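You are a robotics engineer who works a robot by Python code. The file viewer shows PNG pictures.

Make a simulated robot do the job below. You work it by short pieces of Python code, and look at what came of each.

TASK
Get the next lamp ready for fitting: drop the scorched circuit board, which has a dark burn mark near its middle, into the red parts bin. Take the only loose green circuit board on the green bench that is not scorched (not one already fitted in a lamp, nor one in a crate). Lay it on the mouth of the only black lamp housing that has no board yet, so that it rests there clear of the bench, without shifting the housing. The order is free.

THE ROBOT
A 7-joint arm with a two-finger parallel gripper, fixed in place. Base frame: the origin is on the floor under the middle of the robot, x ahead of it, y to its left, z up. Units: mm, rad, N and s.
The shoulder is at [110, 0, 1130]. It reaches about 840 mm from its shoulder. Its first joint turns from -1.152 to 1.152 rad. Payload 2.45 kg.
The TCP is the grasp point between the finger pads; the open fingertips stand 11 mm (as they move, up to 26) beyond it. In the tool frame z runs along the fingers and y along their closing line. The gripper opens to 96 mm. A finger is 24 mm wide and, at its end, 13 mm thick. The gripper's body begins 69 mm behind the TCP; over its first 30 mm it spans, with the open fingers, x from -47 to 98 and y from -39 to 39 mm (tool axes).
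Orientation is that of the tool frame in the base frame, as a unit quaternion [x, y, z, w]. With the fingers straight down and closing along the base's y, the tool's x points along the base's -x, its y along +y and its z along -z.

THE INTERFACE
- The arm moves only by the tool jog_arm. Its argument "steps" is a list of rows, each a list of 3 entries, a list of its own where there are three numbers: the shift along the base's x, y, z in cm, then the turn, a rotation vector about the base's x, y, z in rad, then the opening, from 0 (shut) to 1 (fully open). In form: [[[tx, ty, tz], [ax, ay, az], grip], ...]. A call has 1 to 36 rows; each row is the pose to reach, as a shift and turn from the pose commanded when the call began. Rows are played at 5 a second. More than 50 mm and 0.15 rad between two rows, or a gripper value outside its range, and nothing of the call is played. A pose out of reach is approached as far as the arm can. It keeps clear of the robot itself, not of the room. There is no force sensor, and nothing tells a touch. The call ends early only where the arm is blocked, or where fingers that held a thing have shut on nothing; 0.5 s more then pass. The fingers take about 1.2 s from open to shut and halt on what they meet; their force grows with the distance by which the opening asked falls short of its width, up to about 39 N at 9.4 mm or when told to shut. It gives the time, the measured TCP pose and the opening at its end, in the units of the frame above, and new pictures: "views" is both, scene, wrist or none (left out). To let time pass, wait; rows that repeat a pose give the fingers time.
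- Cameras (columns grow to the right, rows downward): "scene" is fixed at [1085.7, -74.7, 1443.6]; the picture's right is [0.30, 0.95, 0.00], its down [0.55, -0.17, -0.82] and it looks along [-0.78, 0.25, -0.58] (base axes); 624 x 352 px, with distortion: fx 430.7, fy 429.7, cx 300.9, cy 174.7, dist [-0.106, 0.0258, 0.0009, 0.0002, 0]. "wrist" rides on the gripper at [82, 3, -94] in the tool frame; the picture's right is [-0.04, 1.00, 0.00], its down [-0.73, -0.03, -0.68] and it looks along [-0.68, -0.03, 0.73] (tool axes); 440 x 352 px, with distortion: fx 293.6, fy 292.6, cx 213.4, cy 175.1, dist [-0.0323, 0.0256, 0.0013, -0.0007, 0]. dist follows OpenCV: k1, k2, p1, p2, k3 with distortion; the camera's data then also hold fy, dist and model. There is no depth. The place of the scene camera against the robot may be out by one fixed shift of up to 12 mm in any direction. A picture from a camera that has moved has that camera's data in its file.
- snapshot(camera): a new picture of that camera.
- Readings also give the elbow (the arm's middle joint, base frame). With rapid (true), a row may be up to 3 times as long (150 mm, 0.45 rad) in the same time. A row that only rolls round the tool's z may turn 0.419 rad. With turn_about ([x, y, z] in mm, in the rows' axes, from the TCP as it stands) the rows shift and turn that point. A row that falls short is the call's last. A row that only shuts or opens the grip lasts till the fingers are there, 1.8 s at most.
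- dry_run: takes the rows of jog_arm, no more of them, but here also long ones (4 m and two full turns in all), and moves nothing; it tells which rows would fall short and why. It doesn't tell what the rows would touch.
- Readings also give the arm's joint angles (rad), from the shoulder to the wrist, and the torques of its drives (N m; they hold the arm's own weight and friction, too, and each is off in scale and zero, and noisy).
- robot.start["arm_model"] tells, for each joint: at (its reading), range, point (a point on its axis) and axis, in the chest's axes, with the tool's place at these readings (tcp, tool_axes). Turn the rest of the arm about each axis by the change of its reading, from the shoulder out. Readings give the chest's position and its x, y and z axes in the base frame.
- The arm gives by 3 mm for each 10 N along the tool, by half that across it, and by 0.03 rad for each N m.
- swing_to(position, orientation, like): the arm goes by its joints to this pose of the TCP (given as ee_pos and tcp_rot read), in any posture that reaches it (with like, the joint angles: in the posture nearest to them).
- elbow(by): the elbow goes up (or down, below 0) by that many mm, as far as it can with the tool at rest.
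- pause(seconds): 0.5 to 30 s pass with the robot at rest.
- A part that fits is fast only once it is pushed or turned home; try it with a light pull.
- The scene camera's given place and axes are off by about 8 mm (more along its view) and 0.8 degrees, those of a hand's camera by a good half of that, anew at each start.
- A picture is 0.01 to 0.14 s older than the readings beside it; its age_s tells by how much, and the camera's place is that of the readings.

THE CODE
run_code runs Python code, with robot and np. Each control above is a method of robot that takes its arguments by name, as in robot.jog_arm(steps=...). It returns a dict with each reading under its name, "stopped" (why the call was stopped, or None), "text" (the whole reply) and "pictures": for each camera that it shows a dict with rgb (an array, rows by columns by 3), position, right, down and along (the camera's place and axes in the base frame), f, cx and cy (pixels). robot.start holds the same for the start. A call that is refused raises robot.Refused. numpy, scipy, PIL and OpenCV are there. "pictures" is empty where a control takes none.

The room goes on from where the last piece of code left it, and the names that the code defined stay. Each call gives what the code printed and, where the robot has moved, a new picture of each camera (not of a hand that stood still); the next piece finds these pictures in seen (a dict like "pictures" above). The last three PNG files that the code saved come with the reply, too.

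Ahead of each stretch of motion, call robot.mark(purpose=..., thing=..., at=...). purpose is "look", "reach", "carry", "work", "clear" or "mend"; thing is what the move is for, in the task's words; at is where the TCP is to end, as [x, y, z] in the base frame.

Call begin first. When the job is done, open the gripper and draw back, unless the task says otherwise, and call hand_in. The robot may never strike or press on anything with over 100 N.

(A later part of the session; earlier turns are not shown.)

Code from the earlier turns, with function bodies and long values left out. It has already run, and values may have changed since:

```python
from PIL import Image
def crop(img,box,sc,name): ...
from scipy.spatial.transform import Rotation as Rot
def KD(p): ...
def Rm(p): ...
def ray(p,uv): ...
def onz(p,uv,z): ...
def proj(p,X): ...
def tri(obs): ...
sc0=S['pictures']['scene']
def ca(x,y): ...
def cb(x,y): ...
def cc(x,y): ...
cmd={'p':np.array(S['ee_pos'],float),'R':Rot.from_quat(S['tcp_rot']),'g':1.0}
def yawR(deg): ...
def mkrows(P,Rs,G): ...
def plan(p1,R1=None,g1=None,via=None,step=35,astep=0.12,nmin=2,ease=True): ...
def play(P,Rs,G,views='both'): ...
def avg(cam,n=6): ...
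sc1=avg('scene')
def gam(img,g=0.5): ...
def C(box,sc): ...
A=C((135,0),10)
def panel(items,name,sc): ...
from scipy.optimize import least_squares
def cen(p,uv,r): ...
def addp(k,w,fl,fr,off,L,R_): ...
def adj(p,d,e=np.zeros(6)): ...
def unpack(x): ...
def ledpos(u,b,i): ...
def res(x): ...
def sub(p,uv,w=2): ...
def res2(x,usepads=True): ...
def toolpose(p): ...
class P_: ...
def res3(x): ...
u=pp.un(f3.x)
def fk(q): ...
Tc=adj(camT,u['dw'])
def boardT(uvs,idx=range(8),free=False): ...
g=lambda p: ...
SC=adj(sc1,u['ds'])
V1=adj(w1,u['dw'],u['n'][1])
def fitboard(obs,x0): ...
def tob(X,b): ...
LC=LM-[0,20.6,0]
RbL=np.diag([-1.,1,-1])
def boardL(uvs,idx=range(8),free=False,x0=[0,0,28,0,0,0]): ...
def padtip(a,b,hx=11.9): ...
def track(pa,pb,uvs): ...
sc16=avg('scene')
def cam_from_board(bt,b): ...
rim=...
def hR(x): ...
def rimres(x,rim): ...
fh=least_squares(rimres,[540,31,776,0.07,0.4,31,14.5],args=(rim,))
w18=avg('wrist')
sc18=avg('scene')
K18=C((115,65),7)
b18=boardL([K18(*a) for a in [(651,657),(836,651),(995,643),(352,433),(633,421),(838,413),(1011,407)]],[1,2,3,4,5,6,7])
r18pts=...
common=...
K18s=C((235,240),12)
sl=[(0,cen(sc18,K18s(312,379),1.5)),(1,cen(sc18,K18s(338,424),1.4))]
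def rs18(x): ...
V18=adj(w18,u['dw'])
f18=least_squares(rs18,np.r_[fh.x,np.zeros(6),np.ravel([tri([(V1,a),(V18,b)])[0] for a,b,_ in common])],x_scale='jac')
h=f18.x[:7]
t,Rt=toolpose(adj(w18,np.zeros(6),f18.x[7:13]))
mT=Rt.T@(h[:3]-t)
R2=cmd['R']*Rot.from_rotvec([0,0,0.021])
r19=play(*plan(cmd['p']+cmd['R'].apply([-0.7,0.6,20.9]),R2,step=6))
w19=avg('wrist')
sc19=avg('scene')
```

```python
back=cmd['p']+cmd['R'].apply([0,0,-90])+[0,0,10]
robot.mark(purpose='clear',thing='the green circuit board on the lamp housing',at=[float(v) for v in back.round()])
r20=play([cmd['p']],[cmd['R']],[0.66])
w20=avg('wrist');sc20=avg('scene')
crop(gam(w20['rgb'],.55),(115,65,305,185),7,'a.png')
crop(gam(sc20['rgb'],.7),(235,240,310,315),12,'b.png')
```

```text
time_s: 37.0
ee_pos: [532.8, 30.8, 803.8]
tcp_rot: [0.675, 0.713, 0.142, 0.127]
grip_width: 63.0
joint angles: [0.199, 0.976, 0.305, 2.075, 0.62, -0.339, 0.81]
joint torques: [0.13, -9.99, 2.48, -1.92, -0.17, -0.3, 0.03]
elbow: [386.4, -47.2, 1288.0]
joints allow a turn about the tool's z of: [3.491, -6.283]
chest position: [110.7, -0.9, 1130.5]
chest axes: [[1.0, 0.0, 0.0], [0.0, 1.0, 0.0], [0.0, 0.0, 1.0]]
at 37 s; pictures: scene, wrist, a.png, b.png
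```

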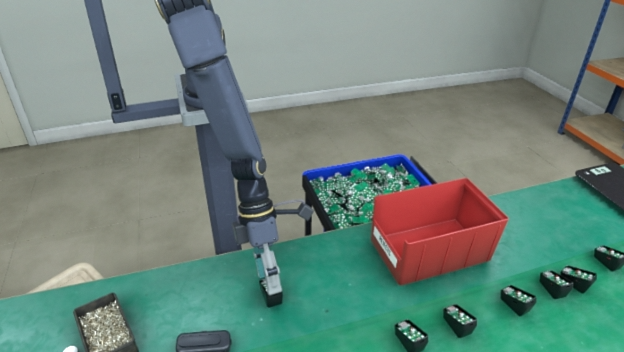

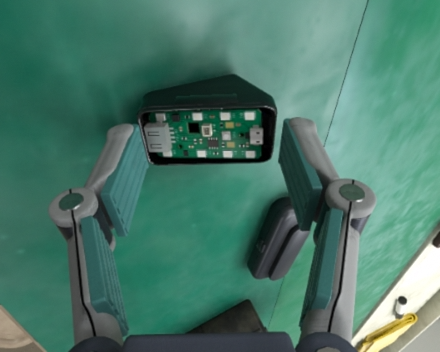

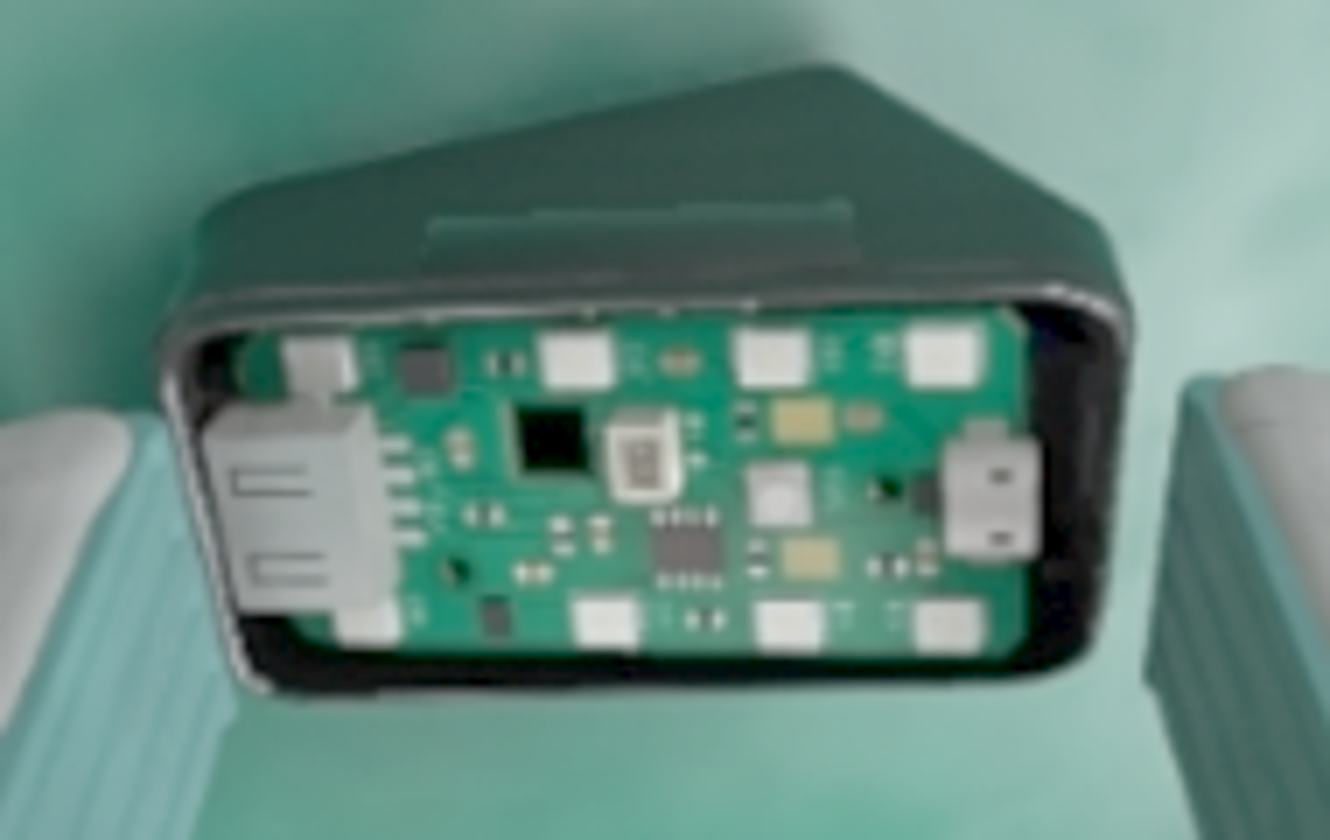

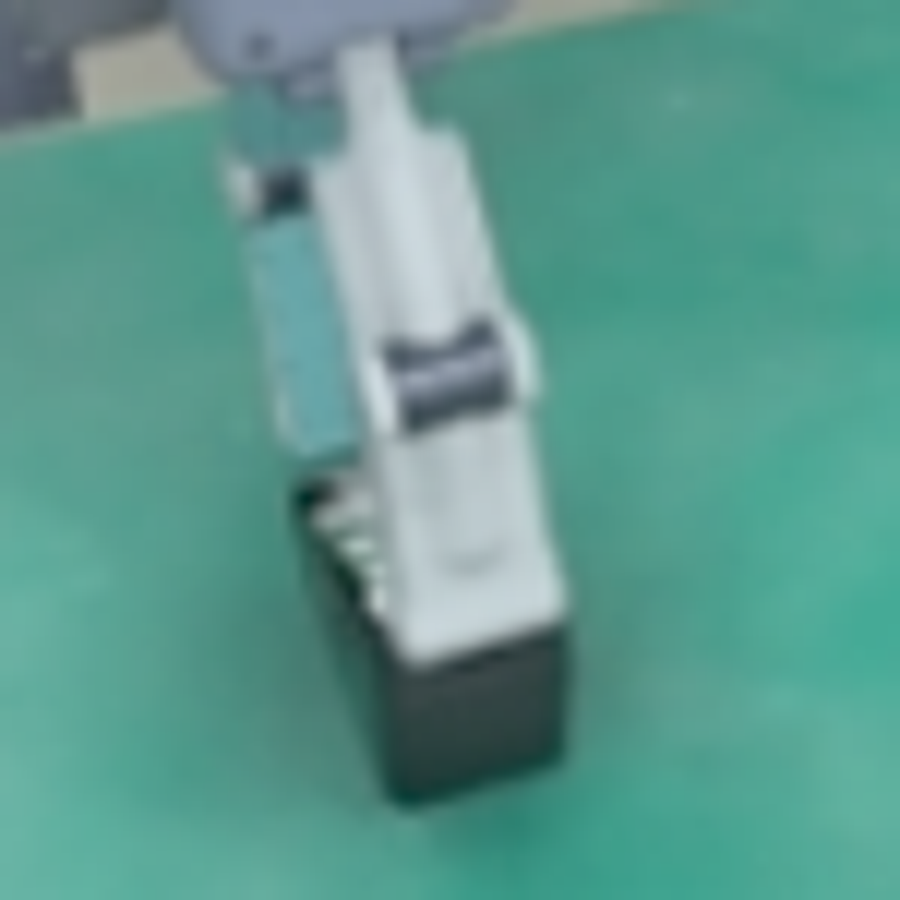

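```python
b20=boardL([K18(*a) for a in [(606,623),(789,626),(949,625),(320,366),(577,361),(772,358),(943,355)]],[1,2,3,4,5,6,7],free=True);print(b20,np.degrees(b20[0][3:]))
r21=play(*plan(back,None,1.0,step=20))
w21=avg('wrist');sc21=avg('scene')
crop(gam(w21['rgb'],.6),(150,10,290,110),8,'a.png')
panel([(gam(s['rgb'],.7),(255,272,290,312)) for s in (sc1,sc21)],'b.png',16)
df=np.abs(sc21['rgb'].astype(int)-sc0['rgb'].astype(int)).max(2)
Image.fromarray(np.clip(df*4,0,255).astype(np.uint8)).resize((1248,704)).save('c.png')
```

```text
(array([ 0.588, -3.355, 27.843, -0.179, -0.219, -0.059]), np.float64(0.32902926989242476)) [-10.25  -12.55   -3.393]
time_s: 38.7
ee_pos: [497.5, 26.8, 898.3]
tcp_rot: [0.674, 0.713, 0.144, 0.129]
grip_width: 95.8
joint angles: [0.159, 0.621, 0.258, 2.286, 0.728, -0.192, 0.796]
joint torques: [-0.22, -7.9, 1.08, -2.87, 0.0, -0.22, -0.01]
elbow: [321.6, -26.4, 1376.2]
joints allow a turn about the tool's z of: [3.491, -6.283]
chest position: [110.7, -0.9, 1130.5]
chest axes: [[1.0, 0.0, 0.0], [0.0, 1.0, 0.0], [0.0, 0.0, 1.0]]
at 39 s; pictures: scene, wrist, a.png, b.png, c.png
```

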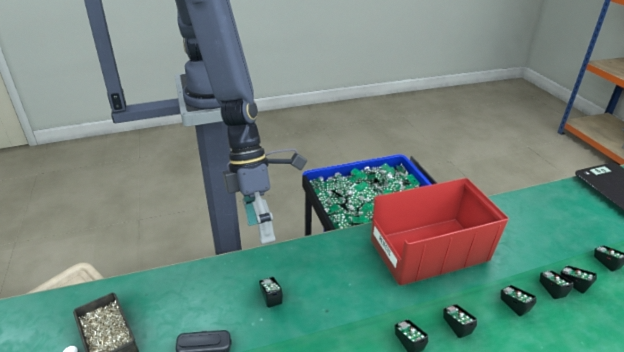

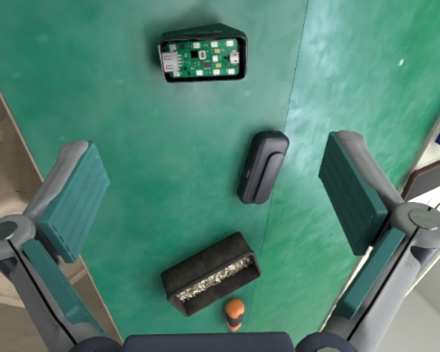

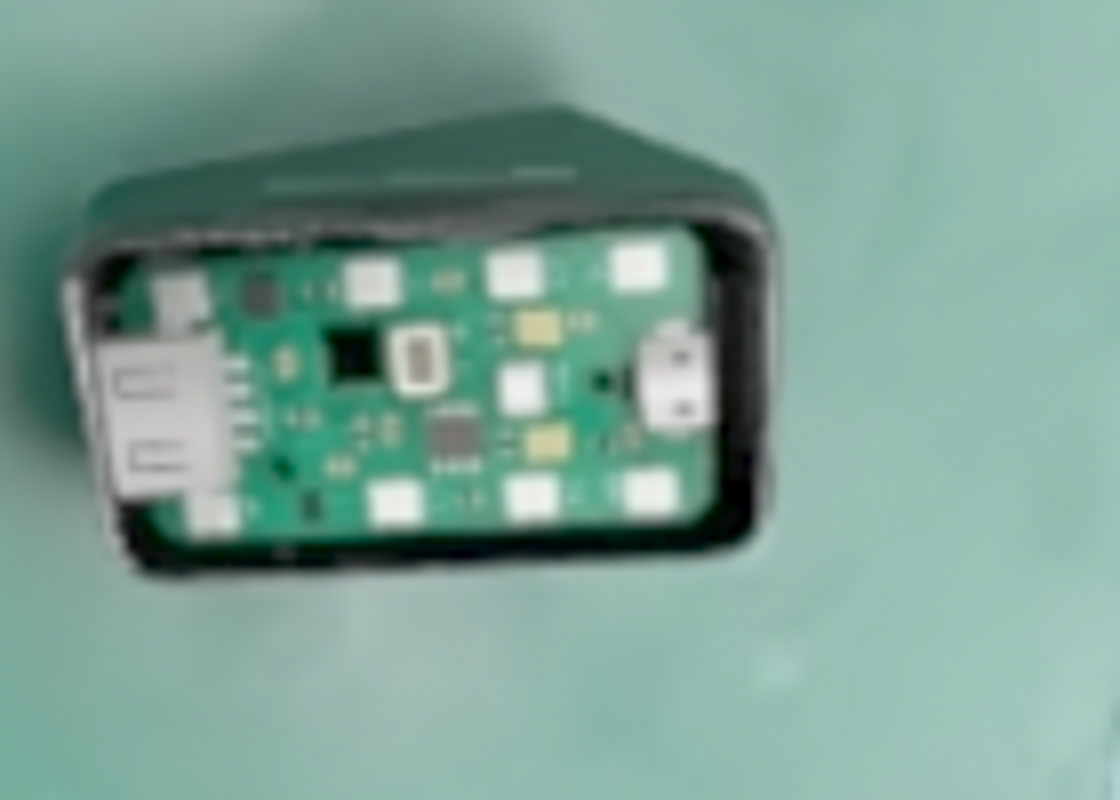

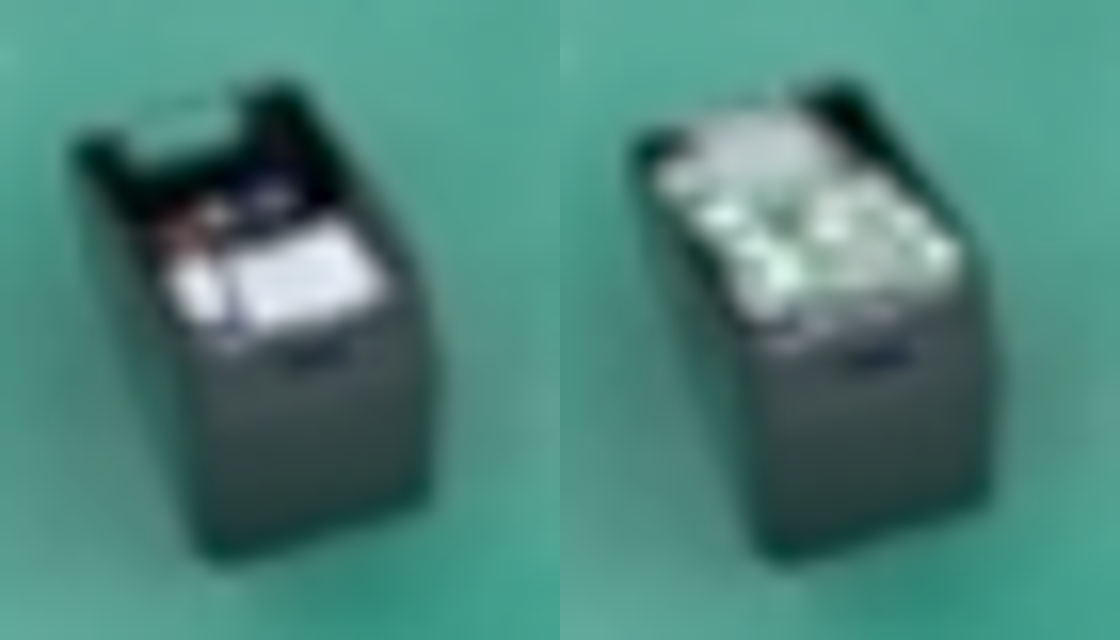

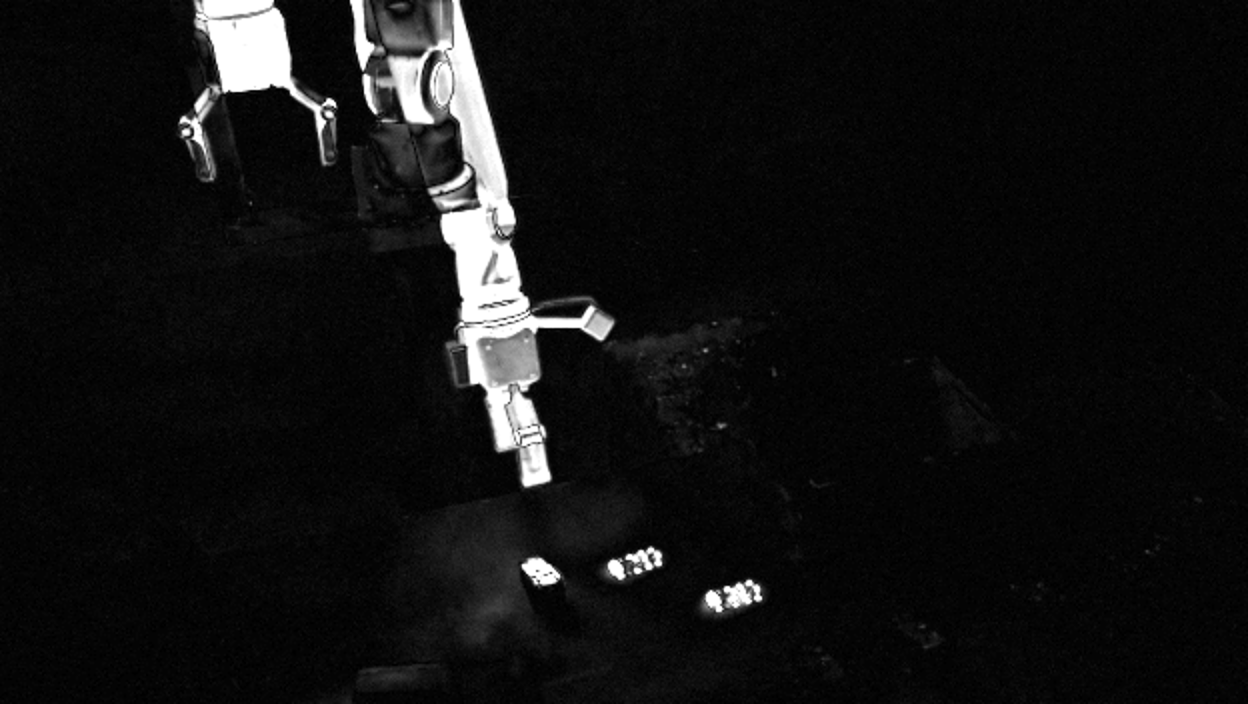

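Request:
hand_in()

```text
Handed in.
```

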